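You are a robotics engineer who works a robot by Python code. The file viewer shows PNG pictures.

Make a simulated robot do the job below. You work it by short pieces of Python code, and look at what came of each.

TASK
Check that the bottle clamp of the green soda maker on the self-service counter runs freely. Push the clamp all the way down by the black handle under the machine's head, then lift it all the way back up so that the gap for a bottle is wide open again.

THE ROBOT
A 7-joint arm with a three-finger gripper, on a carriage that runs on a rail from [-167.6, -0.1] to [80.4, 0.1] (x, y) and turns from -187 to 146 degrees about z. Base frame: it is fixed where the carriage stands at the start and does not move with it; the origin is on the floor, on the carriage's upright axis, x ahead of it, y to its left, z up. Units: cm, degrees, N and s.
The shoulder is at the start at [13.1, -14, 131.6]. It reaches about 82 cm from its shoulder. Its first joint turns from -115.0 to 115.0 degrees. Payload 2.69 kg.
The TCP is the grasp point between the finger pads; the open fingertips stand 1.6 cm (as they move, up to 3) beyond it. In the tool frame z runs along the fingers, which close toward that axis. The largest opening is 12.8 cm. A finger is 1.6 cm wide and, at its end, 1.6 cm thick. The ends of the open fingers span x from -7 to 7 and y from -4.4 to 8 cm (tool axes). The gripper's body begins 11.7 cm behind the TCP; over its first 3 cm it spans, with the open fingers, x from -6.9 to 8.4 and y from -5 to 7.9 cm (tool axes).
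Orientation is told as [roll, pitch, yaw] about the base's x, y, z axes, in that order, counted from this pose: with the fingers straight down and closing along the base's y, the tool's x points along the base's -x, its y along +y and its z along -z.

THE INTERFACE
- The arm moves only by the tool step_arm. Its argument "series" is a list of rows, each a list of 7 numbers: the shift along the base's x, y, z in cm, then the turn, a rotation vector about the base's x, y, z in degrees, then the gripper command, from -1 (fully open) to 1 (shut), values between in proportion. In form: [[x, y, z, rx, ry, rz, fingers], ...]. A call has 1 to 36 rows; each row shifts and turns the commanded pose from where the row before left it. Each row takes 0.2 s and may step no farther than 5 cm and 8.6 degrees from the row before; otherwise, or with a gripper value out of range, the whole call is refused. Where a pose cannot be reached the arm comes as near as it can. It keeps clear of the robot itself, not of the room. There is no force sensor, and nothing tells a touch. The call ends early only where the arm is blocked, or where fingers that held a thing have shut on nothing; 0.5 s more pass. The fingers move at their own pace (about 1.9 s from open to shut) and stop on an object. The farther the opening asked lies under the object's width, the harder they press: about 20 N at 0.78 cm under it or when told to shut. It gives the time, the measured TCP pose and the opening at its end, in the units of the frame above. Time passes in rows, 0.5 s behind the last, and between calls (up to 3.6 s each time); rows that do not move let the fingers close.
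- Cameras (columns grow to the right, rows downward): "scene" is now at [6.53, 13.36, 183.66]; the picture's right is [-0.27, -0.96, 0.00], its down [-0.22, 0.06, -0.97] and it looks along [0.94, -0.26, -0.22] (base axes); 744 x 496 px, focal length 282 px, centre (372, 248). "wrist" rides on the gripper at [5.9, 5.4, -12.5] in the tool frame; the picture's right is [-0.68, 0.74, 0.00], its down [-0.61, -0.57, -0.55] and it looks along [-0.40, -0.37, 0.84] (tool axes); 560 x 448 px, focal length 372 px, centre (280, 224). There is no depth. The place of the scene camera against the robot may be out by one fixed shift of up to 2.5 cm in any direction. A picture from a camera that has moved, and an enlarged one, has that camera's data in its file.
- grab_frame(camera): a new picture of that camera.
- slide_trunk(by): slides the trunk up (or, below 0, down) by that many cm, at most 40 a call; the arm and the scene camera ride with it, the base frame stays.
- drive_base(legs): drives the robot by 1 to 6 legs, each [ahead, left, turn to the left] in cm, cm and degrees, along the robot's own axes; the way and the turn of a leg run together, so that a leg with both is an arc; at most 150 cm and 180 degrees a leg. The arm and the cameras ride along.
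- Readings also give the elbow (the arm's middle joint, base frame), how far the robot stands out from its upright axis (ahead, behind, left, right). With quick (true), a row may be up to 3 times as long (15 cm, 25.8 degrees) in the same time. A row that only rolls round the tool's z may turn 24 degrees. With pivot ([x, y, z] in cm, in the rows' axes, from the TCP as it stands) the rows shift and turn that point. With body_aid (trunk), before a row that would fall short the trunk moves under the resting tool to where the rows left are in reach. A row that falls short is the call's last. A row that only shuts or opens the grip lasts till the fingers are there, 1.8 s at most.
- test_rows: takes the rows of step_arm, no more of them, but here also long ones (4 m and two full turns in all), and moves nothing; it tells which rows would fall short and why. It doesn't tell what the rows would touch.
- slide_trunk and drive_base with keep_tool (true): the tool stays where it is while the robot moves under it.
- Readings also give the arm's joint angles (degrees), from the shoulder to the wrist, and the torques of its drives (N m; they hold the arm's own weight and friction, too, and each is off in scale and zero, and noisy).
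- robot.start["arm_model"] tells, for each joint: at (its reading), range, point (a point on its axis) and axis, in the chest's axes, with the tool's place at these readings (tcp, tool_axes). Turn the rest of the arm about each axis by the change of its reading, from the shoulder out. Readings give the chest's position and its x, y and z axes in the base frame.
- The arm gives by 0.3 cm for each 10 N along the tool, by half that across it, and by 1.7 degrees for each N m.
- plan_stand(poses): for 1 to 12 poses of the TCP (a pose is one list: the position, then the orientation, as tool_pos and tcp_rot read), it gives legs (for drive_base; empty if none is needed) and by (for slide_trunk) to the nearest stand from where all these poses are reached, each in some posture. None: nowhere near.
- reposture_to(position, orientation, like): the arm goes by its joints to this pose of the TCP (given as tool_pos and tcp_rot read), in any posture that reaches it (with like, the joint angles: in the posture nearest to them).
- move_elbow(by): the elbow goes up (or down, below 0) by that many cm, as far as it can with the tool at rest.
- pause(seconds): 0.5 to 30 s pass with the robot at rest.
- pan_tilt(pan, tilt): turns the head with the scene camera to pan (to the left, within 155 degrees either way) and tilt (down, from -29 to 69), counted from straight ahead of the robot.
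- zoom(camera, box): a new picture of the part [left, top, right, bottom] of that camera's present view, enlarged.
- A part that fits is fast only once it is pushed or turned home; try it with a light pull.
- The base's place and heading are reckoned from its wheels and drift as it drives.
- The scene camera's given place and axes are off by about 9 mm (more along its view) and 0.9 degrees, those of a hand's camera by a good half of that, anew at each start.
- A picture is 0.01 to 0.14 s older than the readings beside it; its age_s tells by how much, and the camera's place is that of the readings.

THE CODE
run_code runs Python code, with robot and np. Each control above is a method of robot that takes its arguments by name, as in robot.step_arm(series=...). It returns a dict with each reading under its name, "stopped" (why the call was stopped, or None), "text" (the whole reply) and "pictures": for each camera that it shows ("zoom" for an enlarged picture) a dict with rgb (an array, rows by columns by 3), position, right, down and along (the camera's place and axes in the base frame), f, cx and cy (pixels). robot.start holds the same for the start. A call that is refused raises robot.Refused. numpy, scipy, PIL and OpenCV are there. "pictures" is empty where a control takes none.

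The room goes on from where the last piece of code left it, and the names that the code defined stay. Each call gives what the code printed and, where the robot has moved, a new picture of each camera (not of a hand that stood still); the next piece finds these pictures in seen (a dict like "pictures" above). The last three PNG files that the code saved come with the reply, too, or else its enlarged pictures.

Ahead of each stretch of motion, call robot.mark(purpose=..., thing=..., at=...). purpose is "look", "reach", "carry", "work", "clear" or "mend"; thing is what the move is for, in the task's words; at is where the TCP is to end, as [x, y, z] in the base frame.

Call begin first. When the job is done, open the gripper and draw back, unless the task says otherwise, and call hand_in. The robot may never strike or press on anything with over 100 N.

Request:
begin()

```text
The code runs in /workdir/runs/start0.
t: 0.0
tool_pos: [28.24, -27.65, 144.06]
tcp_rot: [0.1, 0.0, 0.0]
finger_gap: 12.8
joint angles: [63.2, -21.1, -9.5, 84.1, -49.2, 133.3, -91.3]
joint torques: [-0.19, -0.31, -4.35, -4.93, 0.01, 0.05, -0.02]
elbow: [11.98, -13.46, 162.64]
trunk travel left (down, up): [-95.3, 3.7]
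robot x, y, heading: [0.16, -0.18, -0.1]
stands out: [101.4, 188.6, 23.2, 32.9]
chest position: [-0.03, 0.03, 133.54]
chest axes: [[1.0, 0.0, 0.0], [0.0, 1.0, 0.0], [0.0, 0.0, 1.0]]
head pan, tilt: [-15.7, 13.0]
at 0 s; pictures: scene, wrist
```

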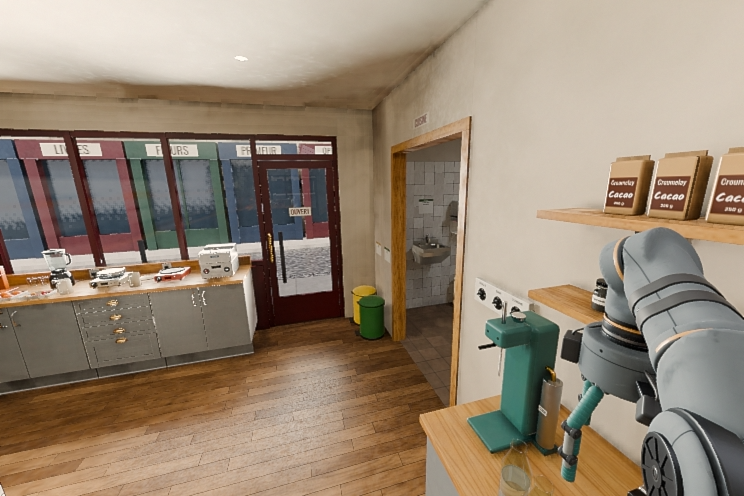

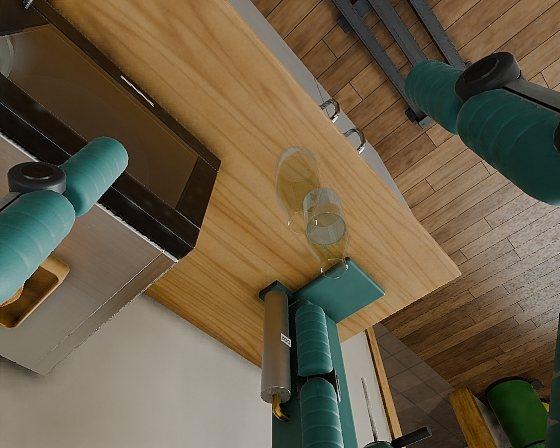

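```python
print(robot.start.keys())
print(robot.start['arm_model'])
for k,v in robot.start['pictures'].items():
    print(k,{a:b for a,b in v.items() if a!='rgb'})
z=robot.zoom(camera='scene',box=[450,290,600,470])
z0=z['pictures']['zoom']
print({a:b for a,b in z0.items() if a!='rgb'}, z0['rgb'].shape)
z=robot.zoom(camera='scene',box=[465,300,565,400])
z1=z['pictures']['zoom']
print({a:b for a,b in z1.items() if a!='rgb'}, z1['rgb'].shape)
```

```text
dict_keys(['stopped', 'text', 't', 'tool_pos', 'tcp_rot', 'finger_gap', 'joint angles', 'joint torques', 'elbow', 'trunk travel left (down, up)', 'robot x, y, heading', 'stands out', 'chest position', 'chest axes', 'head pan, tilt', 'pictures', 'arm_model'])
{'at': [63.22, -21.06, -9.46, 84.13, -49.15, 133.28, -91.32], 'range': [[-112.0, 112.0], [-135.0, 135.0], [-18.0, 155.0], [2.0, 147.0], [-164.0, 164.0], [-164.0, 164.0], [-172.0, 172.0]], 'point': [[6.0, 0.0, -10.0], [13.07, -14.02, -2.0], [13.07, -14.02, 0.0], [12.14, -13.17, 28.91], [16.78, -17.38, 34.27], [28.11, -27.64, 38.46], [28.12, -27.64, 31.46]], 'axis': [[0.0, 0.0, -1.0], [0.0, 0.0, -1.0], [0.6713, 0.7412, 0.0], [0.6713, 0.7412, 0.0], [0.7148, -0.6474, 0.2644], [0.8661, -0.0203, -0.4995], [0.0008, 0.0001, -1.0]], 'slides': [False, False, False, False, False, False, False], 'tcp': [28.14, -27.64, 10.46], 'tool_axes': [[-1.0, 0.0005, -0.0008], [0.0005, 1.0, 0.0001], [0.0008, 0.0001, -1.0]]}
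scene {'position': array([  6.53,  13.36, 183.66]), 'right': array([-0.2701, -0.9628,  0.    ]), 'down': array([-0.2162,  0.0606, -0.9745]), 'along': array([ 0.9383, -0.2632, -0.2245]), 'f': 281.6, 'cx': 372.0, 'cy': 248.0, 'age_s': 0.037}
wrist {'position': array([ 22.2 , -22.32, 156.67]), 'right': array([ 0.6778,  0.7352, -0.0008]), 'down': array([ 0.6148, -0.5662,  0.549 ]), 'along': array([ 0.4032, -0.3726, -0.8358]), 'f': 371.7, 'cx': 280.0, 'cy': 224.0, 'age_s': 0.033}
{'position': array([  6.53,  13.36, 183.66]), 'right': array([-0.2701, -0.9628,  0.    ]), 'down': array([-0.2162,  0.0606, -0.9745]), 'along': array([ 0.9383, -0.2632, -0.2245]), 'f': 776.0, 'cx': -49.6, 'cy': -115.7, 'age_s': 0.037} (496, 744, 3)
{'position': array([  6.53,  13.36, 183.66]), 'right': array([-0.2701, -0.9628,  0.    ]), 'down': array([-0.2162,  0.0606, -0.9745]), 'along': array([ 0.9383, -0.2632, -0.2245]), 'f': 1396.9, 'cx': -337.3, 'cy': -257.9, 'age_s': 0.037} (496, 744, 3)
at 0 s; pictures: 002_zoom.png, 003_zoom.png
```

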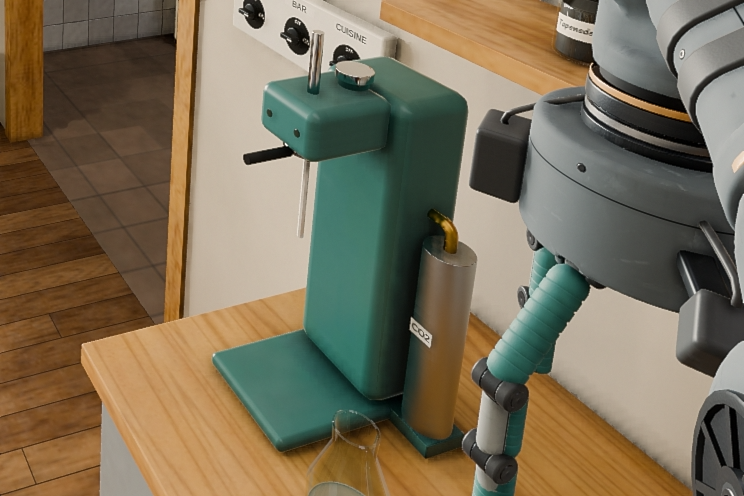

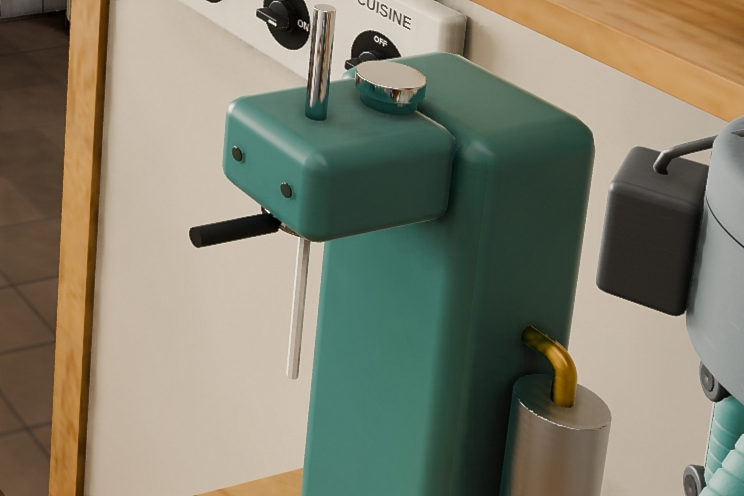

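```python
z=robot.zoom(camera='wrist',box=[340,358,452,448])
w1=z['pictures']['zoom']
print({a:b for a,b in w1.items() if a!='rgb'}, w1['rgb'].shape)
z=robot.zoom(camera='wrist',box=[230,230,480,430])
w2=z['pictures']['zoom']
print({a:b for a,b in w2.items() if a!='rgb'}, w2['rgb'].shape)
z=robot.zoom(camera='scene',box=[470,325,520,360])
z2=z['pictures']['zoom']
print({a:b for a,b in z2.items() if a!='rgb'}, z2['rgb'].shape)
```

```text
{'position': array([ 22.2 , -22.32, 156.67]), 'right': array([ 0.6778,  0.7352, -0.0008]), 'down': array([ 0.6148, -0.5662,  0.549 ]), 'along': array([ 0.4032, -0.3726, -0.8358]), 'f': 1850.3, 'cx': -297.4, 'cy': -667.0, 'age_s': 0.033} (448, 560, 3)
{'position': array([ 22.2 , -22.32, 156.67]), 'right': array([ 0.6778,  0.7352, -0.0008]), 'down': array([ 0.6148, -0.5662,  0.549 ]), 'along': array([ 0.4032, -0.3726, -0.8358]), 'f': 832.6, 'cx': 112.0, 'cy': -13.4, 'age_s': 0.033} (448, 560, 3)
{'position': array([  6.53,  13.36, 183.66]), 'right': array([-0.2701, -0.9628,  0.    ]), 'down': array([-0.2162,  0.0606, -0.9745]), 'along': array([ 0.9383, -0.2632, -0.2245]), 'f': 3991.0, 'cx': -1371.1, 'cy': -1091.2, 'age_s': 0.037} (496, 744, 3)
at 0 s; pictures: 004_zoom.png, 005_zoom.png, 006_zoom.png
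```

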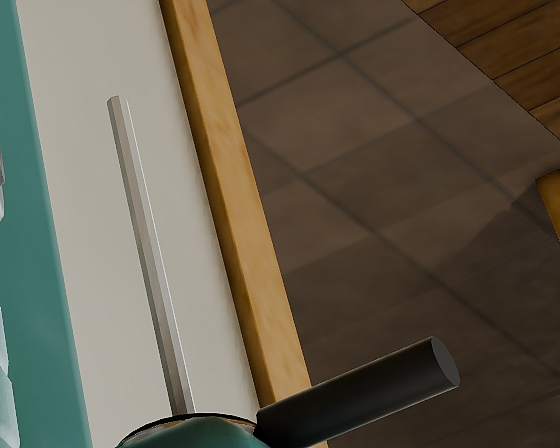

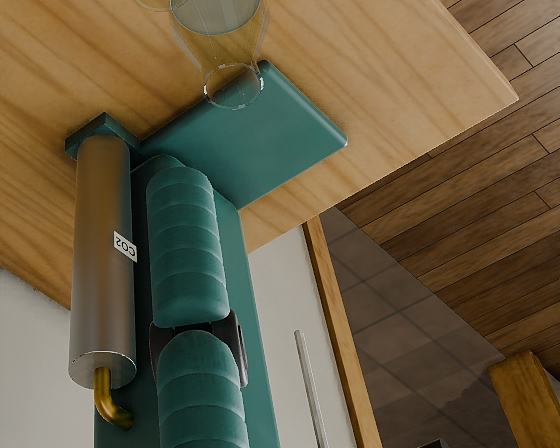

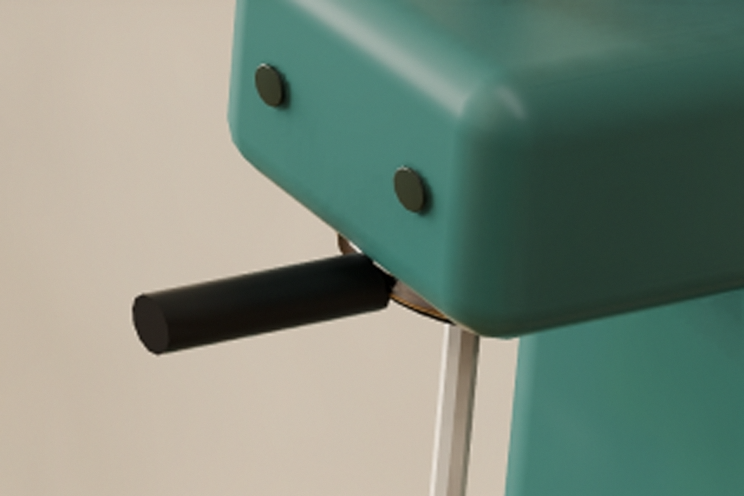

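```python
def ray(p,u,v):
    d=p['along']+p['right']*(u-p['cx'])/p['f']+p['down']*(v-p['cy'])/p['f']
    return np.array(p['position'],float),d/np.linalg.norm(d)
def tri(*obs):
    A=np.zeros((3,3));b=np.zeros(3);R=[ray(*o) for o in obs]
    for o,d in R:
        M=np.eye(3)-np.outer(d,d);A+=M;b+=M@o
    x=np.linalg.solve(A,b)
    return x.round(2),[round(float(np.linalg.norm(np.cross(x-o,d))),2) for o,d in R]
def proj(p,x):
    d=np.array(x)-p['position'];z=d@p['along']
    return np.array([p['cx']+p['f']*(d@p['right'])/z,p['cy']+p['f']*(d@p['down'])/z])
def hit(p,u,v,ax,val):
    o,d=ray(p,u,v);return (o+d*(val-o[ax])/d[ax]).round(2)
S=robot.start['pictures']['scene'];W=robot.start['pictures']['wrist']
print('tip',tri((z2,150,323),(w1,446,362)))
print('root',tri((z2,381,281),(w1,262,427)))
print('nozzle tip',tri((z1,292,377),(w1,117,100)))
print('base corner far',tri((z0,213,356),(w2,346,141)))
print('base corner near',tri((z0,277,444),(w2,265,64)))
print('counter corner',tri((z0,82,345),(w2,517,98)))
print('flask top',tri((z0,357,428),(w2,233,86)))
print('co2 top',tri((z0,449,251),(w2,102,370)))
```

```text
tip (array([ 79.22, -44.68, 127.97]), [1.06, 1.06])
root (array([ 79.52, -51.4 , 127.65]), [1.21, 1.21])
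nozzle tip (array([ 77.36, -52.64, 116.51]), [1.12, 1.12])
base corner far (array([ 81.86, -45.1 ,  96.18]), [1.0, 1.0])
base corner near (array([ 68.05, -44.75,  96.73]), [0.95, 0.95])
counter corner (array([ 91.45, -30.15,  93.11]), [0.92, 0.92])
flask top (array([ 53.56, -40.17, 116.08]), [0.85, 0.85])
co2 top (array([ 68.24, -66.08, 118.44]), [1.21, 1.21])
at 0 s; pictures: none, as the robot has not moved
```

```python
from scipy.spatial.transform import Rotation as Rot
from scipy.optimize import least_squares
R0=np.diag([-1.,1,-1])
def rpy2R(r): return Rot.from_euler('xyz',r,degrees=True).as_matrix()@R0
def R2rpy(R): return Rot.from_matrix(R@R0.T).as_euler('xyz',degrees=True)
for roll in [0,60,120,180,-60,-120]:
    R=rpy2R([-90,0,0])@Rot.from_euler('z',roll,degrees=True).as_matrix()
    o=R2rpy(R).round(1).tolist()
    r=robot.plan_stand(poses=[[78,-34,128]+o,[78,-47,129]+o,[78,-47,115]+o])
    print(roll,o,r['text'])
AM=robot.start['arm_model']
def fk(q,chest=np.array([0,0,133.54]),Rc=np.eye(3)):
    R=np.eye(3);t=np.zeros(3);pts=[]
    for i in range(7):
        p=np.array(AM['point'][i]);a=np.array(AM['axis'][i]);a=a/np.linalg.norm(a)
        pts.append(R@p+t)
        Ri=Rot.from_rotvec(a*np.radians(q[i]-AM['at'][i])).as_matrix()
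        t=R@(p-Ri@p)+t;R=R@Ri
    return Rc@(R@np.array(AM['tcp'])+t)+chest,Rc@R@np.array(AM['tool_axes']).T,np.array(pts)@Rc.T+chest
print(fk(robot.start['joint angles']))
```

```text
0 [-90.0, 0.0, 0.0] legs: [[22.42, 0.02, 0.0]]
by: -10.0
60 [-90.0, -60.0, -0.0] legs: [[22.42, 0.02, 0.0]]
by: -10.0
120 [90.0, -60.0, -180.0] legs: [[22.42, 0.02, 0.0]]
by: -10.0
180 [90.0, 0.0, 180.0] legs: [[22.42, 0.02, 0.0]]
by: -10.0
-60 [-90.0, 60.0, 0.0] legs: [[22.42, 0.02, 0.0]]
by: -10.0
-120 [90.0, 60.0, 180.0] legs: [[22.42, 0.02, 0.0]]
by: -10.0
(array([ 28.14527416, -27.63234254, 144.02546442]), array([[-9.99999764e-01,  2.07580102e-04,  1.14880705e-03],
       [ 2.06304154e-04,  9.99999567e-01, -1.04066706e-03],
       [-1.14907248e-03, -1.04082906e-03, -9.99999124e-01]]), array([[  6.        ,   0.        , 123.54      ],
       [ 13.07489347, -14.01753125, 131.54      ],
       [ 13.07489347, -14.01753125, 133.54      ],
       [ 12.12903044, -13.15497279, 162.44911337],
       [ 16.76857485, -17.3557175 , 167.81676385],
       [ 28.10550651, -27.60040763, 172.02543404],
       [ 28.1179486 , -27.60838947, 165.0254425 ]]))
at 0 s; pictures: scene, wrist
```

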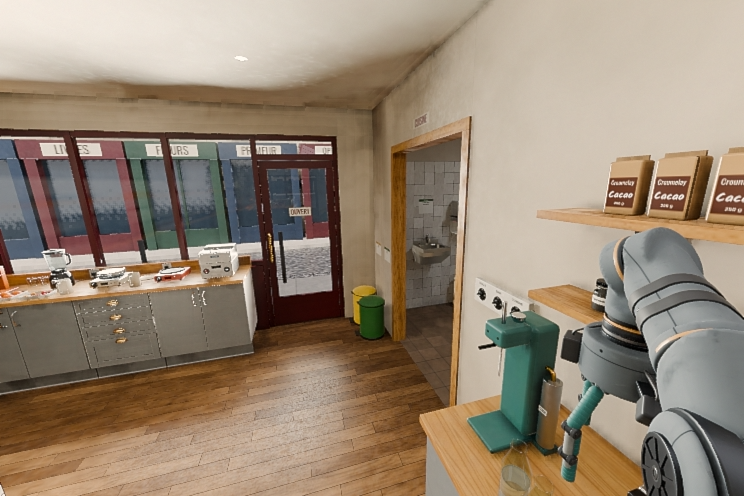

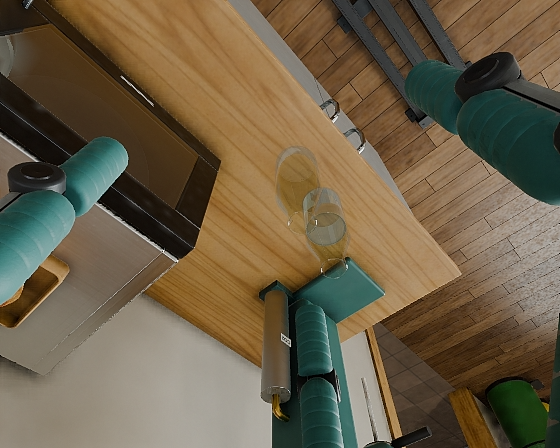

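```python
def rows_to(p0,Ra,p1,Rb,g0,g1=None,step=4.0,ang=7.0,n=None,ease=False):
    if g1 is None:g1=g0
    d=np.array(p1,float)-np.array(p0,float);rv=Rot.from_matrix(Rb@Ra.T).as_rotvec(degrees=True)
    if n is None:n=int(max(1,np.ceil(np.linalg.norm(d)/step),np.ceil(np.linalg.norm(rv)/ang)))
    s=np.linspace(0,1,n+1)
    if ease:s=0.5*s+0.5*(3*s**2-2*s**3)
    return [list(map(float,list(d*(s[i+1]-s[i]))+list(rv*(s[i+1]-s[i]))+[g0+(g1-g0)*s[i+1]])) for i in range(n)]
p0=np.array(robot.start['tool_pos']);Ra=rpy2R(robot.start['tcp_rot'])
for roll in [0,60,-60]:
  Rg=rpy2R([-90,0,0])@Rot.from_euler('z',roll,degrees=True).as_matrix()
  for dx,dz in [(24,-10),(30,-10),(30,0),(36,0),(36,-10),(42,0)]:
    off=np.array([dx,0,dz]);pre=np.array([78,-32,128])-off
    rows=rows_to(p0,Ra,pre,Rg,-1,n=1)+[[0,-16,0,0,0,0,-1],[0,0,-14,0,0,0,-1],[0,0,15,0,0,0,-1],[0,12,0,0,0,0,-1]]
    r=robot.test_rows(series=rows)
    print(roll,dx,dz,r['text'])
print(r.keys())
```

```text
0 24 -10 every row is in reach
0 30 -10 every row is in reach
0 30 0 every row is in reach
0 36 0 every row is in reach
0 36 -10 every row is in reach
0 42 0 every row is in reach
60 24 -10 every row is in reach
60 30 -10 every row is in reach
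60 30 0 every row is in reach
60 36 0 every row is in reach
60 36 -10 every row is in reach
60 42 0 every row is in reach
-60 24 -10 every row is in reach
-60 30 -10 every row is in reach
-60 30 0 every row is in reach
-60 36 0 every row is in reach
-60 36 -10 every row is in reach
-60 42 0 every row is in reach
dict_keys(['stopped', 'text', 'every row is in reach', 'pictures'])
at 0 s; pictures: scene, wrist
```

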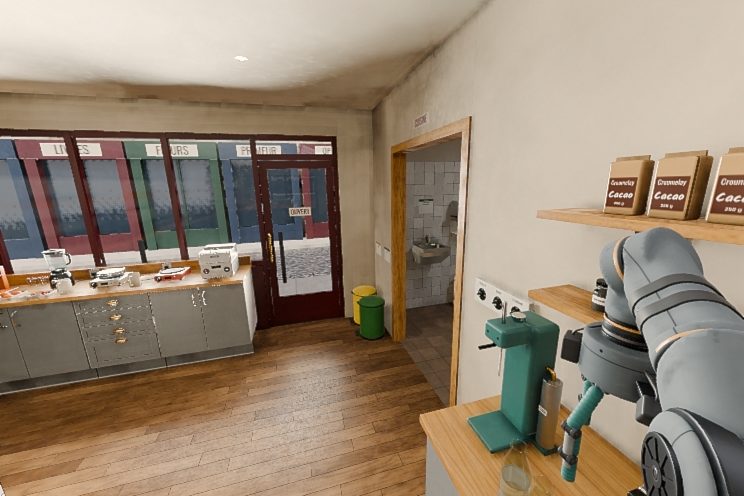

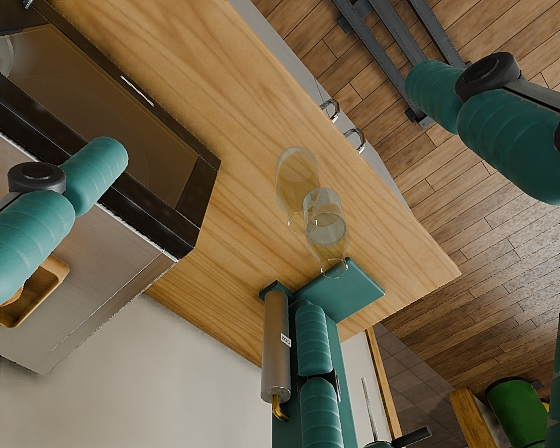

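```python
lo,hi=np.array(AM['range']).T
def ik(p,R,q0,chest,w=0.01):
    def f(q):
        a,b,_=fk(q,chest)
        return np.r_[a-p,Rot.from_matrix(b@R.T).as_rotvec(degrees=True)*0.5,w*(q-q0),0.002*(q-(lo+hi)/2)]
    s=least_squares(f,np.clip(q0,lo+.1,hi-.1),bounds=(lo,hi));return s.x,np.linalg.norm(s.fun[:6])
np.set_printoptions(suppress=True,precision=2,linewidth=150)
Rg=rpy2R([-90,0,0])
for dx,dz in [(30,-10),(30,0),(36,0),(42,0)]:
    off=np.array([dx,0,dz]);ch=np.array([0,0,133.54])+off
    q=np.array(robot.start['joint angles']);p=p0+off;R=Ra
    print(dx,dz)
    for tgt in [[78,-32,128],[78,-48,128],[78,-48,116]]:
        for r in rows_to(p,R,tgt,Rg,-1):
            p=p+r[:3];R=Rot.from_rotvec(r[3:6],degrees=True).as_matrix()@R
            q,e=ik(p,R,q,ch)
        print('  ',q.round(0),round(e,2),fk(q,ch)[2][[2,3,5]].round(0).tolist())
```

```text
30 -10
   [  19.  -21.   24.  133. -124.  111.   32.] 0.01 [[51.0, -5.0, 124.0], [66.0, -4.0, 148.0], [78.0, -4.0, 128.0]]
   [  35.  -14.   29.  123. -138.   96.   34.] 0.0 [[49.0, -9.0, 124.0], [65.0, -15.0, 147.0], [78.0, -20.0, 128.0]]
   [  37.  -17.   52.  121. -143.  106.   49.] 0.01 [[49.0, -9.0, 124.0], [72.0, -18.0, 139.0], [78.0, -20.0, 116.0]]
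30 0
   [  26.  -31.   46.  131. -120.  110.   51.] 0.01 [[50.0, -7.0, 134.0], [73.0, -4.0, 151.0], [78.0, -4.0, 128.0]]
   [  42.  -25.   48.  121. -140.  105.   46.] 0.0 [[48.0, -10.0, 134.0], [70.0, -18.0, 150.0], [78.0, -20.0, 128.0]]
   [  42.  -25.   72.  109. -142.  110.   55.] 0.01 [[48.0, -11.0, 134.0], [75.0, -19.0, 139.0], [78.0, -20.0, 116.0]]
36 0
   [  38.  -52.   45.  140. -111.  108.   60.] 0.01 [[54.0, -10.0, 134.0], [76.0, -4.0, 152.0], [78.0, -4.0, 128.0]]
   [  56.  -42.   46.  130. -139.  108.   52.] 0.0 [[51.0, -13.0, 134.0], [73.0, -19.0, 151.0], [78.0, -20.0, 128.0]]
   [  56.  -42.   71.  118. -141.  113.   62.] 0.01 [[51.0, -13.0, 134.0], [78.0, -20.0, 140.0], [78.0, -20.0, 116.0]]
42 0
   [  55.  -78.   44.  144. -100.  105.   64.] 0.01 [[57.0, -13.0, 134.0], [78.0, -4.0, 152.0], [78.0, -4.0, 128.0]]
   [  72.  -61.   45.  137. -137.  110.   56.] 0.01 [[53.0, -15.0, 134.0], [75.0, -19.0, 151.0], [78.0, -20.0, 128.0]]
   [  72.  -60.   71.  124. -139.  114.   67.] 0.01 [[53.0, -15.0, 134.0], [81.0, -21.0, 139.0], [78.0, -20.0, 116.0]]
at 0 s; pictures: none, as the robot has not moved
```

```python
robot.mark(purpose='reach',thing='black handle of the soda maker\'s bottle clamp',at=[57.2,-27.7,144.1])
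r=robot.drive_base(legs=[[29,0,0]]);print(r['text'])
r=robot.pan_tilt(pan=-52,tilt=36);print(r['text'])
S2=robot.grab_frame(camera='scene')['pictures']['scene']
W2=robot.grab_frame(camera='wrist')['pictures']['wrist']
for p in (S2,W2):print({a:b for a,b in p.items() if a!='rgb'})
print(proj(S2,[79,-47,128]))
```

```text
t: 2.6
tool_pos: [56.89, -27.63, 144.12]
tcp_rot: [0.1, 0.0, -0.1]
finger_gap: 12.8
joint angles: [63.2, -21.1, -9.4, 84.1, -49.2, 133.3, -91.3]
joint torques: [0.12, -0.28, -4.33, -5.2, 0.1, 0.08, -0.05]
elbow: [40.72, -13.01, 162.48]
trunk travel left (down, up): [-95.3, 3.7]
robot x, y, heading: [28.93, 0.06, 0.0]
stands out: [72.6, 217.5, 23.2, 32.9]
chest position: [28.94, -0.01, 133.67]
chest axes: [[1.0, -0.0016, 0.0005], [0.0016, 1.0, 0.0001], [-0.0005, -0.0001, 1.0]]
head pan, tilt: [-15.7, 13.0]
t: 4.0
tool_pos: [56.98, -27.79, 144.06]
tcp_rot: [0.1, 0.0, -0.1]
finger_gap: 12.8
joint angles: [63.2, -21.1, -9.5, 84.1, -49.2, 133.3, -91.3]
joint torques: [-0.27, -0.29, -4.4, -5.03, 0.0, 0.05, -0.03]
elbow: [40.72, -13.01, 162.48]
trunk travel left (down, up): [-95.3, 3.7]
robot x, y, heading: [28.94, 0.06, 0.0]
stands out: [72.6, 217.5, 24.0, 32.9]
chest position: [28.85, -0.03, 133.66]
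chest axes: [[1.0, -0.0015, 0.0], [0.0015, 1.0, 0.0], [0.0, 0.0, 1.0]]
head pan, tilt: [-52.0, 36.1]
{'position': array([ 30.16,   7.55, 178.59]), 'right': array([-0.79, -0.61,  0.  ]), 'down': array([-0.36,  0.46, -0.81]), 'along': array([ 0.5 , -0.64, -0.59]), 'f': 281.6, 'cx': 372.0, 'cy': 248.0, 'age_s': 0.019}
{'position': array([ 51.12, -22.13, 156.67]), 'right': array([0.68, 0.73, 0.  ]), 'down': array([ 0.61, -0.57,  0.55]), 'along': array([ 0.4 , -0.37, -0.84]), 'f': 371.7, 'cx': 280.0, 'cy': 224.0, 'age_s': 0.015}
[356.09 241.3 ]
at 4 s; pictures: scene, wrist
```

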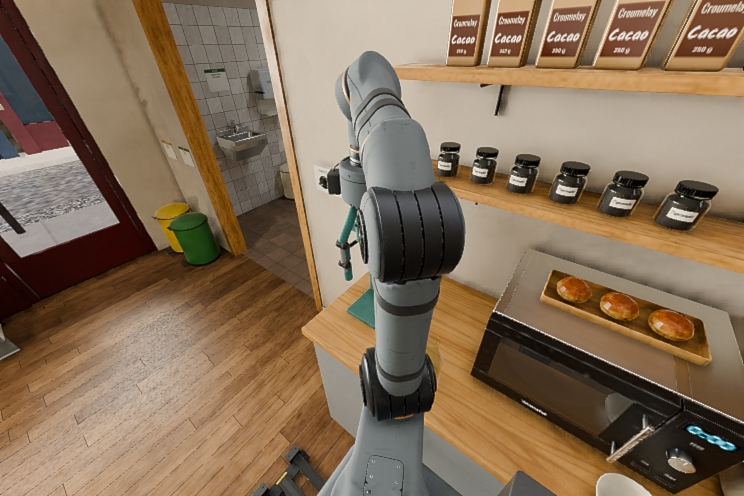

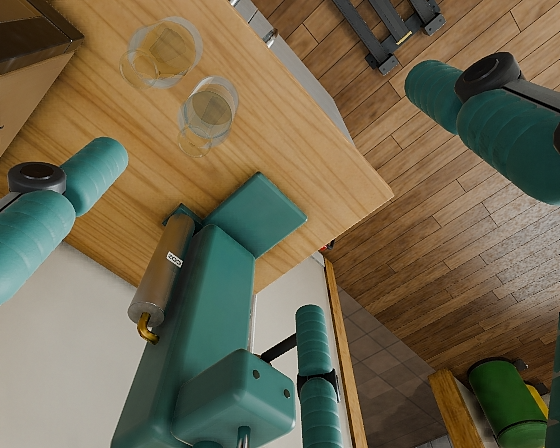

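```python
w3=robot.zoom(camera='wrist',box=[215,300,365,420])['pictures']['zoom']
w4=robot.zoom(camera='wrist',box=[160,120,410,320])['pictures']['zoom']
```

```text
at 4 s; pictures: 038_zoom.png, 039_zoom.png
```

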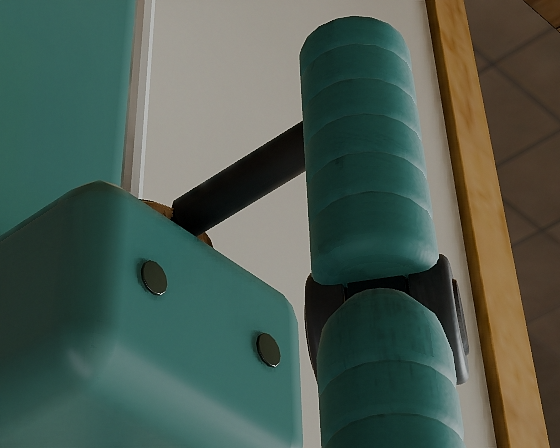

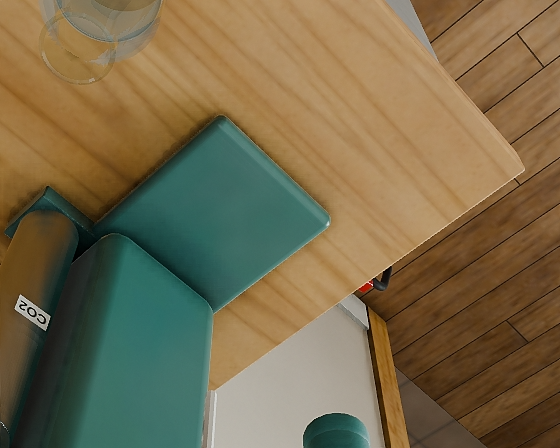

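```python
print('root',tri((w3,184,220),(w1,262,427)))
print('base far',tri((w4,330,222),(w2,346,141)))
print('base near',tri((w4,222,116),(w2,265,62)))
print('counter',tri((w4,523,170),(w2,517,98)))
print('flask top',tri((w4,78,48),(w2,233,86)))
print('nozzle',tri((w4,211,391),(w1,117,100)))
print('col base far',tri((w4,213,312),(w2,238,209)))
print('screw near',tri((w3,152,277),(z2,408,189)),'far',tri((w3,267,350),(z2,269,85)))
print('root',tri((w3,184,220),(z2,381,281)))
```

```text
root (array([ 79.44, -50.89, 126.53]), [0.01, 0.01])
base far (array([ 86.48, -46.77,  89.93]), [0.17, 0.17])
base near (array([ 71.58, -46.56,  90.06]), [0.21, 0.21])
counter (array([ 95.1 , -30.3 ,  88.44]), [0.14, 0.14])
flask top (array([ 56.55, -42.11, 110.61]), [0.13, 0.13])
nozzle (array([ 78.72, -53.09, 114.12]), [0.16, 0.16])
col base far (array([ 86.02, -61.68,  91.05]), [0.07, 0.07])
screw near (array([ 68.74, -41.76, 138.9 ]), [0.7, 0.7]) far (array([ 67.06, -36.85, 143.17]), [0.47, 0.47])
root (array([ 71.23, -43.48, 135.12]), [0.71, 0.71])
at 4 s; pictures: none, as the robot has not moved
```

```python
print('tip',hit(w1,446,362,2,126.5))
cur=np.array(r['tool_pos']);Rc=rpy2R(r['tcp_rot'])
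pre=np.array([79.3,-33.5,126.5])
rows=rows_to(cur,Rc,pre,Rg,-1,0.0,n=15,ease=True)
t=robot.test_rows(series=rows);print(t['text'])
if t['text'].startswith('every'):
    robot.mark(purpose='reach',thing='black handle of the bottle clamp',at=pre.tolist())
    r=robot.step_arm(series=rows);print(r['text'])
    W3=r['pictures']['wrist']
```

```text
tip [ 80.03 -44.61 126.5 ]
every row is in reach
t: 7.5
tool_pos: [78.96, -33.37, 126.63]
tcp_rot: [-90.0, 0.0, -0.1]
finger_gap: 6.37
joint angles: [21.0, -21.9, 49.7, 125.7, -124.6, 109.8, 49.9]
joint torques: [0.12, -0.76, -12.76, -0.93, -0.27, 1.28, 0.0]
elbow: [73.78, -5.34, 149.41]
joints allow a turn about the tool's z of: [170.0, -220.0]
trunk travel left (down, up): [-95.3, 3.7]
robot x, y, heading: [28.94, 0.06, 0.0]
stands out: [72.6, 217.5, 24.0, 36.1]
chest position: [28.85, -0.03, 133.66]
chest axes: [[1.0, -0.0015, 0.0], [0.0015, 1.0, 0.0], [0.0, 0.0, 1.0]]
head pan, tilt: [-52.0, 36.1]
Traceback (most recent call last):
  File "code10", line 9, in <module>
    W3=r['pictures']['wrist']
       ~~~~~~~~~~~~~^^^^^^^^^
KeyError: 'wrist'
at 7 s; pictures: scene, wrist
```

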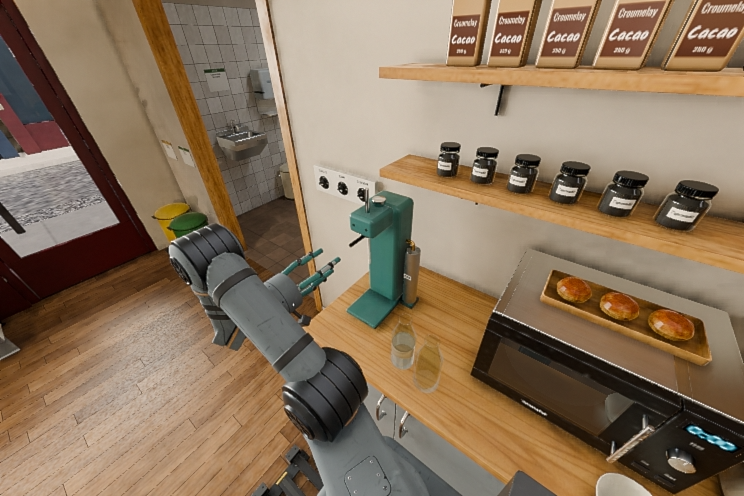

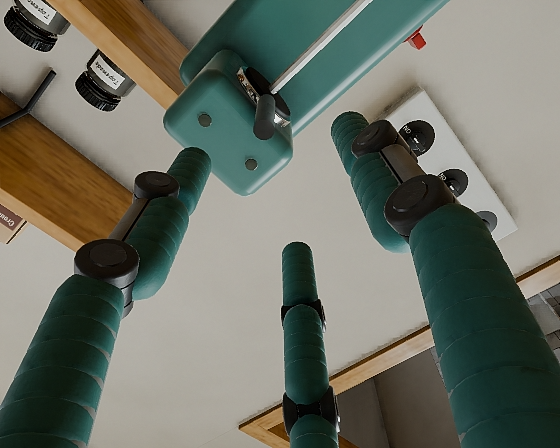

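```python
W3=seen['wrist'];S3=seen['scene']
w5=robot.zoom(camera='wrist',box=[155,40,355,200])['pictures']['zoom']
w6=robot.zoom(camera='wrist',box=[215,62,315,142])['pictures']['zoom']
s5=robot.zoom(camera='scene',box=[305,180,440,270])['pictures']['zoom']
print({a:b for a,b in W3.items() if a!='rgb'})
```

```text
{'position': array([ 73.1 , -20.74, 121.24]), 'right': array([ 0.68, -0.  , -0.74]), 'down': array([0.62, 0.55, 0.56]), 'along': array([ 0.4 , -0.84,  0.37]), 'f': 371.7, 'cx': 280.0, 'cy': 224.0, 'age_s': 0.018}
at 7 s; pictures: 043_zoom.png, 044_zoom.png, 045_zoom.png
```

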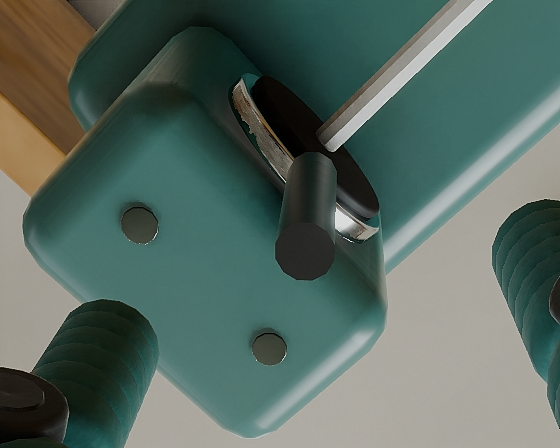

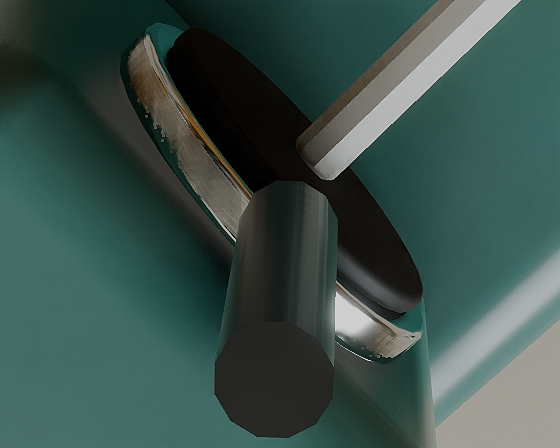

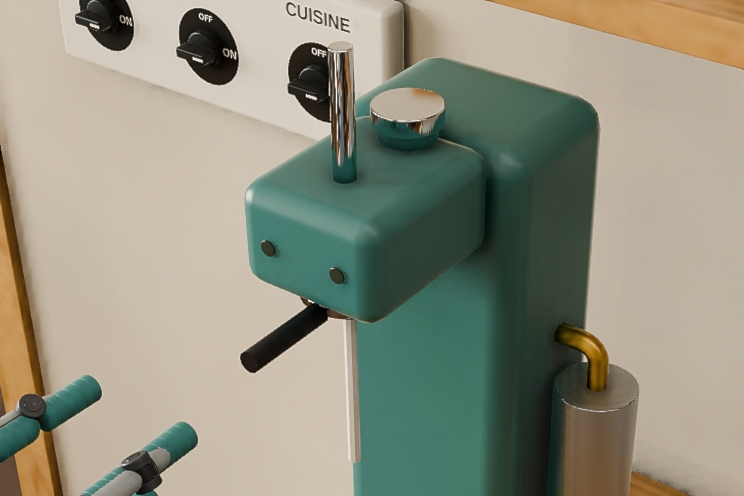

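```python
print('tip',tri((w6,274,380),(w1,446,362)))
print('root',tri((w6,290,228),(w3,184,220),(w1,262,427)))
print('screw near',tri((w3,152,277),(w5,139,224)),'far',tri((w3,267,350),(w5,269,349)))
print('scene tip',tri((w6,274,380),(s5,248,363)),'screws',tri((w5,139,224),(s5,336,275)),tri((w5,269,349),(s5,267,248)))
for y in (-43.5,-44,-44.5,-45):
    p=hit(w6,274,380,1,y);print(p,'dia',118/w6['f']*((p-w6['position'])@w6['along']))
print('rod top/bottom',hit(s5,341,46,0,79.3),hit(s5,345,178,0,79.3),'nozzle',hit(s5,354,461,0,79.3),'tip',hit(s5,248,363,0,79.3),'root',hit(s5,320,312,0,79.3))
# fingertips
for uv in [(194,158),(348,122),(297,249)]:
    print([hit(W3,*uv,1,y) for y in (-35.5,-36.1)])
```

```text
tip (array([ 78.27, -43.92, 127.44]), [0.02, 0.02])
root (array([ 78.33, -50.12, 127.38]), [0.11, 0.28, 0.27])
screw near (array([ 75.83, -48.57, 131.56]), [0.1, 0.1]) far (array([ 80.81, -48.56, 131.56]), [0.13, 0.13])
scene tip (array([ 78.66, -44.18, 127.73]), [0.36, 0.36]) screws (array([ 76.17, -49.14, 131.97]), [0.44, 0.44]) (array([ 81.23, -49.11, 131.92]), [0.41, 0.41])
[ 78.19 -43.5  127.35] dia 1.3237579102613375
[ 78.3  -44.   127.48] dia 1.3527078747117605
[ 78.41 -44.5  127.62] dia 1.3818689421598773
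[ 78.52 -45.   127.75] dia 1.4108189066103
rod top/bottom [ 79.3  -53.1  143.66] [ 79.3  -53.33 135.5 ] nozzle [ 79.3  -53.96 114.27] tip [ 79.3  -44.44 127.54] root [ 79.3  -50.85 127.62]
[array([ 75.28, -35.5 , 128.25]), array([ 75.37, -36.1 , 128.54])]
[array([ 78.45, -35.5 , 122.48]), array([ 78.66, -36.1 , 122.53])]
[array([ 81.89, -35.5 , 128.2 ]), array([ 82.25, -36.1 , 128.48])]
at 7 s; pictures: none, as the robot has not moved
```

```python
def tcp_from_cam(p):
    # tool pose from the wrist camera's data
    Rt=rpy2R(r['tcp_rot']);return p['position']-Rt@np.array([5.9,5.4,-12.5])
cur=(tcp_from_cam(W3)+np.array(r['tool_pos']))/2
grasp=np.array([78.4,-44.8,127.5])
rows=rows_to(cur,Rg,grasp,Rg,0.0,0.42,n=7,ease=True)
robot.mark(purpose='reach',thing='black handle of the bottle clamp',at=grasp.tolist())
r=robot.step_arm(series=rows);print(r['text'])
w7=robot.zoom(camera='wrist',box=[180,110,380,270])['pictures']['zoom']
s7=robot.zoom(camera='scene',box=[305,180,440,270])['pictures']['zoom']
print(tcp_from_cam(w7),proj(w7,[78.27,-43.92,127.44]))
```

```text
t: 9.3
tool_pos: [78.62, -44.89, 127.45]
tcp_rot: [-90.0, 0.0, 0.0]
finger_gap: 3.79
joint angles: [32.9, -17.6, 49.3, 120.3, -138.6, 105.7, 46.6]
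joint torques: [-0.58, -0.52, -13.54, -2.02, -0.43, 1.33, 0.02]
elbow: [71.32, -14.84, 149.48]
joints allow a turn about the tool's z of: [130.0, -220.0]
trunk travel left (down, up): [-95.3, 3.7]
robot x, y, heading: [28.94, 0.06, 0.0]
stands out: [72.6, 217.5, 24.0, 47.9]
chest position: [28.85, -0.01, 133.66]
chest axes: [[1.0, -0.0015, 0.0], [0.0015, 1.0, -0.0001], [0.0, 0.0001, 1.0]]
head pan, tilt: [-52.0, 36.1]
[ 78.61 -44.92 127.39] [261.11 331.24]
at 9 s; pictures: scene, wrist, 047_zoom.png, 048_zoom.png
```

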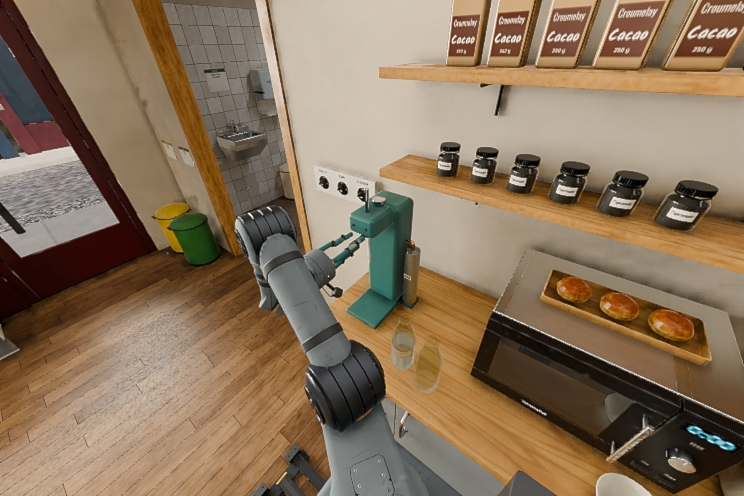

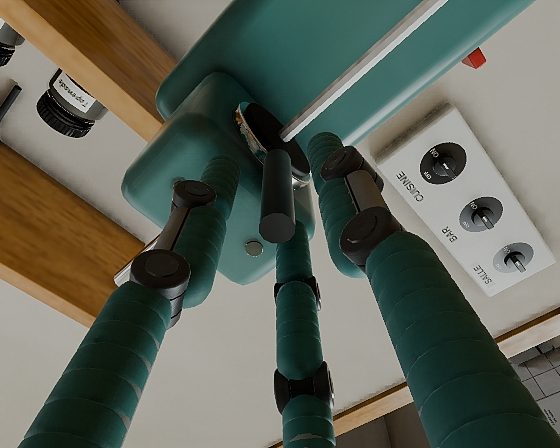

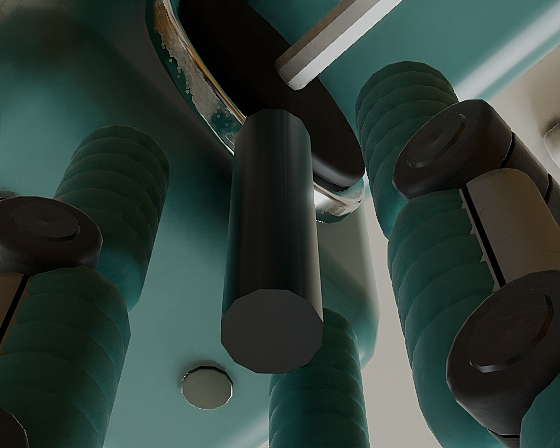

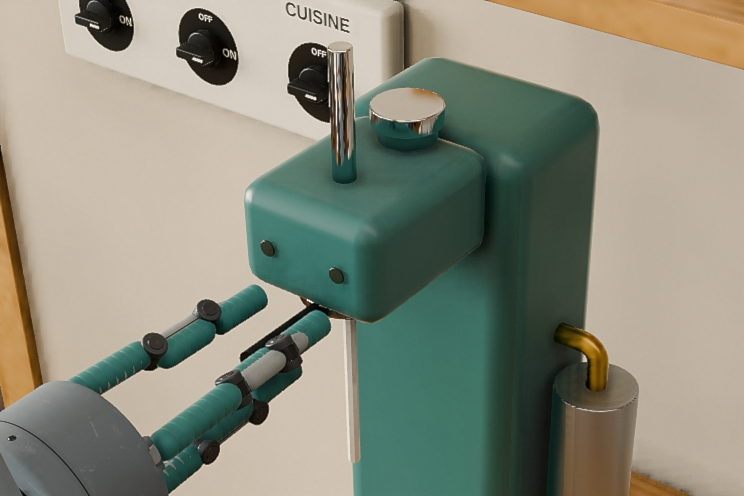

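```python
print(tri((w7,272,331),(w6,274,380)),tri((w7,272,331),(w1,446,362)),tri((w7,272,331),(w6,274,380),(w1,446,362)))
for y in (-43.5,-44,-44.5):
    p=hit(w7,272,331,1,y);print(p,'dia',102/w7['f']*((p-w7['position'])@w7['along']))
print('far screw',tri((w7,207,387),(w5,269,349),(w3,267,350)))
W7=seen['wrist'];S7=seen['scene']
s7b=robot.zoom(camera='scene',box=[340,180,400,220])['pictures']['zoom']
s7c=robot.zoom(camera='scene',box=[320,270,470,400])['pictures']['zoom']
```

```text
(array([ 78.33, -43.93, 127.4 ]), [0.08, 0.08]) (array([ 78.39, -43.97, 127.35]), [0.0, 0.0]) (array([ 78.33, -43.94, 127.4 ]), [0.08, 0.08, 0.01])
[ 78.16 -43.5  127.14] dia 1.3109982186779403
[ 78.41 -44.   127.37] dia 1.370232601844735
[ 78.65 -44.5  127.6 ] dia 1.4290693927747888
far screw (array([ 80.85, -48.66, 131.5 ]), [0.12, 0.12, 0.17])
at 9 s; pictures: 050_zoom.png, 051_zoom.png
```

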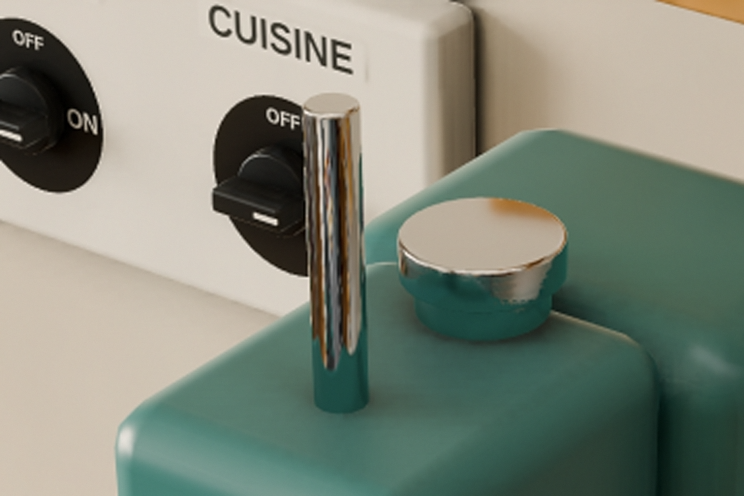

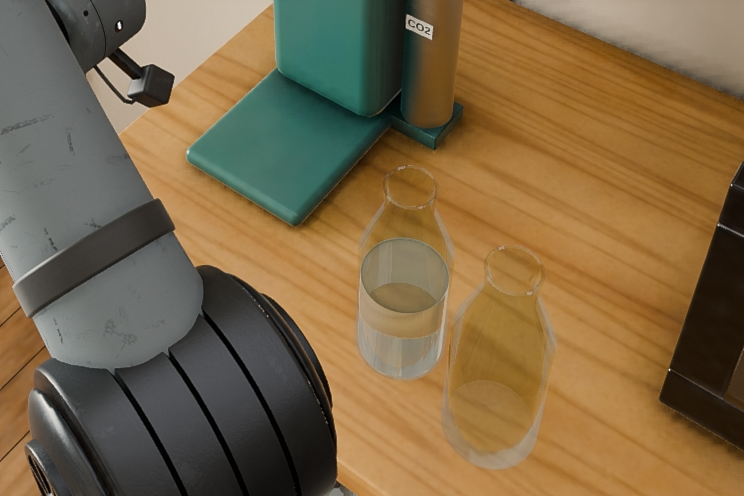

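```python
robot.mark(purpose='reach',thing='black handle of the bottle clamp',at=[78.6,-44.9,127.4])
r=robot.step_arm(series=[[0,0,0,0,0,0,1]]);print(r['text'])
rg=r
def wrench(r,ref):
    q=np.array(r['joint angles']);ch=np.array(r['chest position'])
    p,R,_=fk(q,ch);J=np.zeros((3,7))
    for i in range(7):
        dq=q.copy();dq[i]+=0.01;J[:,i]=(fk(dq,ch)[0]-p)/100/np.radians(0.01)
    dt=np.array(r['joint torques'])-np.array(ref['joint torques'])
    w=np.array([1,1,1,1,2,3,3.])
    return np.linalg.lstsq(J.T*w[:,None],dt*w,rcond=None)[0],J[2]
print(wrench(r,rg))
w8=robot.zoom(camera='wrist',box=[180,80,380,240])['pictures']['zoom']
s8=robot.zoom(camera='scene',box=[305,180,440,270])['pictures']['zoom']
```

```text
t: 10.8
tool_pos: [78.66, -44.94, 127.6]
tcp_rot: [-90.0, 0.0, -0.2]
finger_gap: 1.56
joint angles: [32.8, -17.6, 49.3, 120.2, -138.5, 105.8, 46.5]
joint torques: [-1.46, -0.59, -13.65, -3.26, -1.1, 0.81, -0.08]
elbow: [71.32, -14.84, 149.48]
joints allow a turn about the tool's z of: [130.0, -220.0]
trunk travel left (down, up): [-95.3, 3.7]
robot x, y, heading: [28.94, 0.06, 0.0]
stands out: [72.6, 217.5, 24.0, 47.7]
chest position: [28.81, -0.02, 133.66]
chest axes: [[1.0, -0.0016, 0.0003], [0.0016, 1.0, -0.0001], [-0.0003, 0.0001, 1.0]]
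head pan, tilt: [-52.0, 36.1]
(array([0., 0., 0.]), array([ 0.  , -0.  , -0.39, -0.15, -0.05,  0.18,  0.  ]))
at 11 s; pictures: scene, wrist, 053_zoom.png, 054_zoom.png
```

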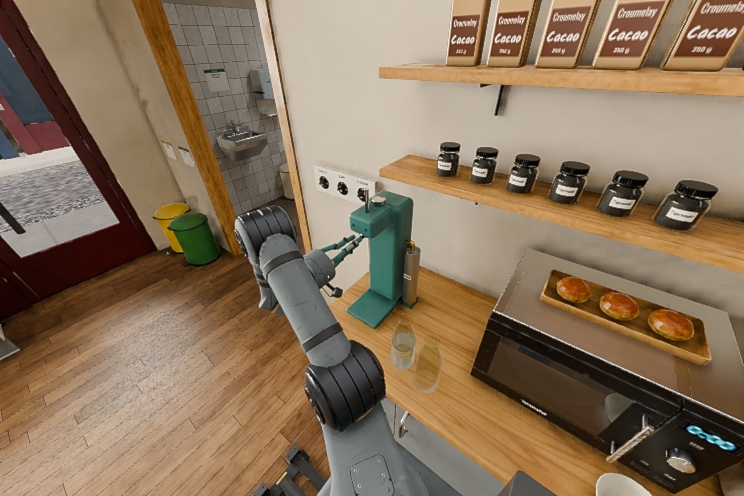

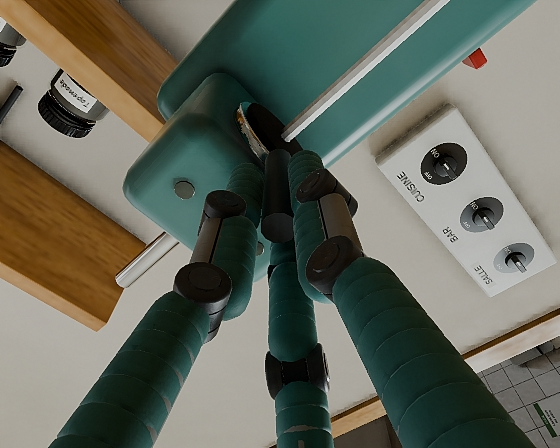

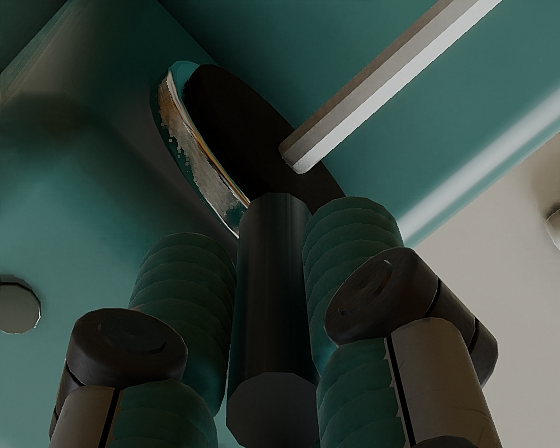

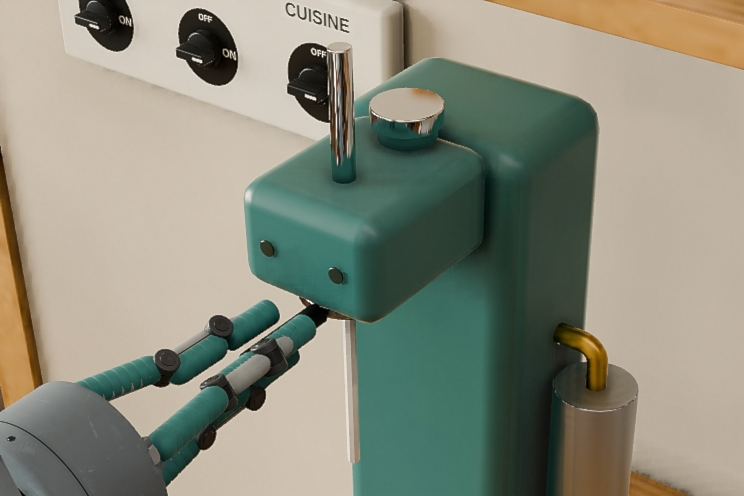

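```python
robot.mark(purpose='work',thing='push the bottle clamp all the way down by its black handle',at=[78.6,-44.9,120.5])
zc=0
def go(dz,n):
    global r,zc
    r=robot.step_arm(series=[[0,0,dz/n,0,0,0,1]]*n);zc+=dz
    F=wrench(r,rg)[0]
    print(round(zc,2),r['tool_pos'],r['tcp_rot'],r['finger_gap'],r['joint torques'],'F',F,r['stopped'])
    return F
F=go(-2.0,4)
w9=robot.zoom(camera='wrist',box=[150,80,400,280])['pictures']['zoom']
s9=robot.zoom(camera='scene',box=[305,180,440,270])['pictures']['zoom']
```

```text
-2.0 [78.58, -44.85, 125.48] [-90.2, -0.1, -0.2] 1.56 [-1.85, -1.65, -13.88, -2.3, -1.12, 0.37, 0.01] F [ 0.44  1.35 -1.41] None
at 12 s; pictures: scene, wrist, 057_zoom.png, 058_zoom.png
```

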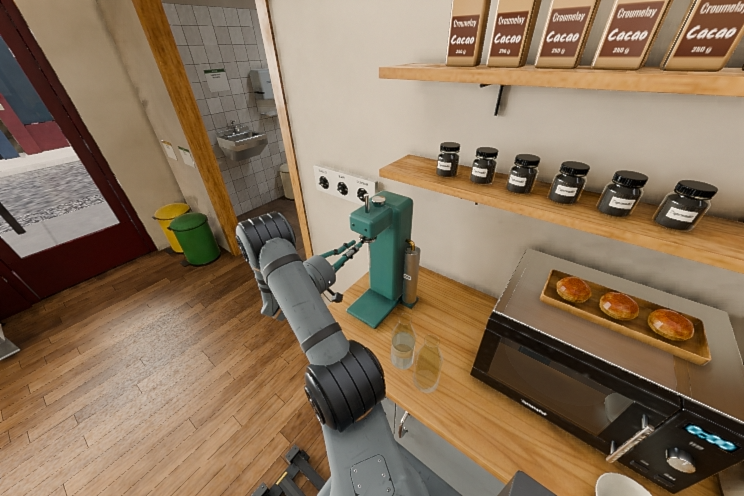

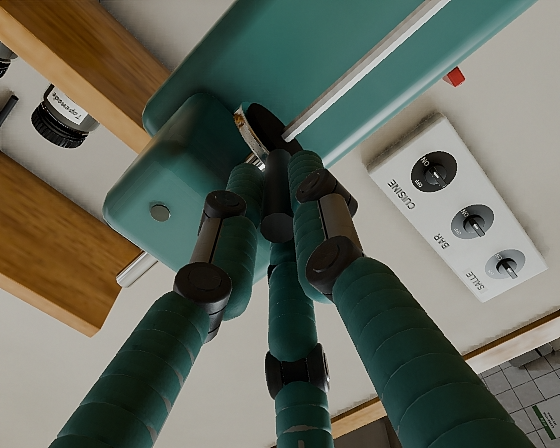

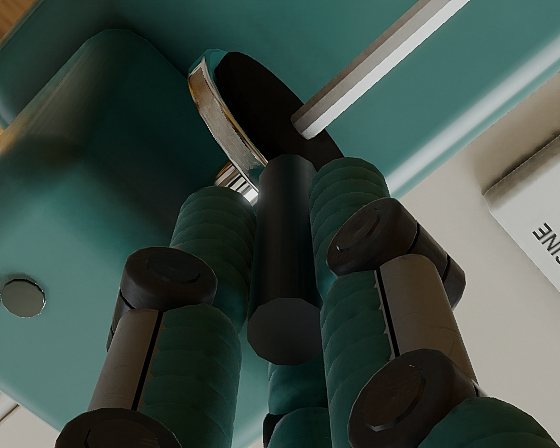

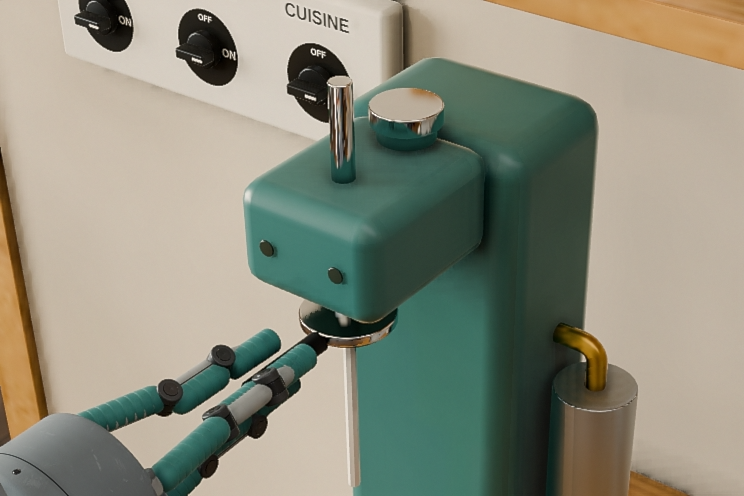

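```python
F=go(-1.2,2)
while F[2]>-9 and zc>-9 and not r['stopped']:
    F=go(-0.6,1)
w10=robot.zoom(camera='wrist',box=[150,80,400,280])['pictures']['zoom']
s10=robot.zoom(camera='scene',box=[305,180,440,270])['pictures']['zoom']
```

```text
-3.2 [78.68, -44.93, 124.06] [-90.2, -0.1, -0.1] 1.56 [-2.31, -1.56, -13.92, -2.0, -0.92, 0.64, -0.01] F [-0.54  3.03 -0.84] None
-3.8 [78.66, -44.87, 123.65] [-90.2, -0.1, -0.2] 1.56 [-2.33, -1.83, -14.02, -2.35, -1.21, 0.37, -0.01] F [ 0.71  1.98 -1.14] None
-4.4 [78.58, -44.96, 122.97] [-90.2, -0.1, -0.2] 1.56 [-2.19, -1.71, -13.43, -2.61, -1.13, 0.47, -0.06] F [ 0.27  2.08 -1.35] None
-5.0 [78.64, -44.96, 122.4] [-90.2, 0.0, -0.1] 1.56 [-1.53, -1.68, -14.14, -1.73, -0.76, 0.63, -0.01] F [-0.91  2.37 -0.9 ] None
-5.6 [78.6, -44.9, 121.74] [-90.2, -0.1, -0.1] 1.56 [-2.41, -1.76, -14.1, -1.81, -0.84, 0.55, 0.0] F [-0.57  3.4  -1.01] None
-6.2 [78.68, -44.98, 121.22] [-90.2, -0.1, -0.1] 1.56 [-1.62, -1.48, -13.75, -2.03, -1.03, 0.55, -0.01] F [-0.28  1.62 -1.16] None
-6.8 [78.72, -44.94, 120.54] [-90.2, -0.1, -0.2] 1.56 [-2.46, -1.51, -13.76, -2.42, -1.06, 0.45, -0.06] F [ 0.18  2.37 -1.22] None
-7.4 [78.65, -44.96, 119.9] [-90.2, -0.1, -0.2] 1.56 [-2.35, -1.82, -13.96, -2.18, -0.95, 0.63, -0.05] F [-0.3   3.07 -0.63] None
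-8.0 [78.64, -44.88, 119.37] [-90.2, -0.1, -0.2] 1.56 [-2.46, -1.91, -14.61, -1.96, -1.17, 0.39, 0.01] F [ 0.69  2.3  -0.68] None
-8.6 [78.61, -44.99, 118.77] [-90.2, -0.1, -0.3] 1.56 [-2.45, -1.66, -14.65, -2.43, -1.39, 0.27, 0.01] F [ 1.54  1.06 -0.72] None
-9.2 [78.6, -44.88, 118.18] [-90.2, -0.1, -0.2] 1.56 [-2.34, -1.72, -14.17, -2.3, -1.21, 0.39, -0.02] F [ 0.72  1.85 -0.95] None
at 18 s; pictures: scene, wrist, 071_zoom.png, 072_zoom.png
```

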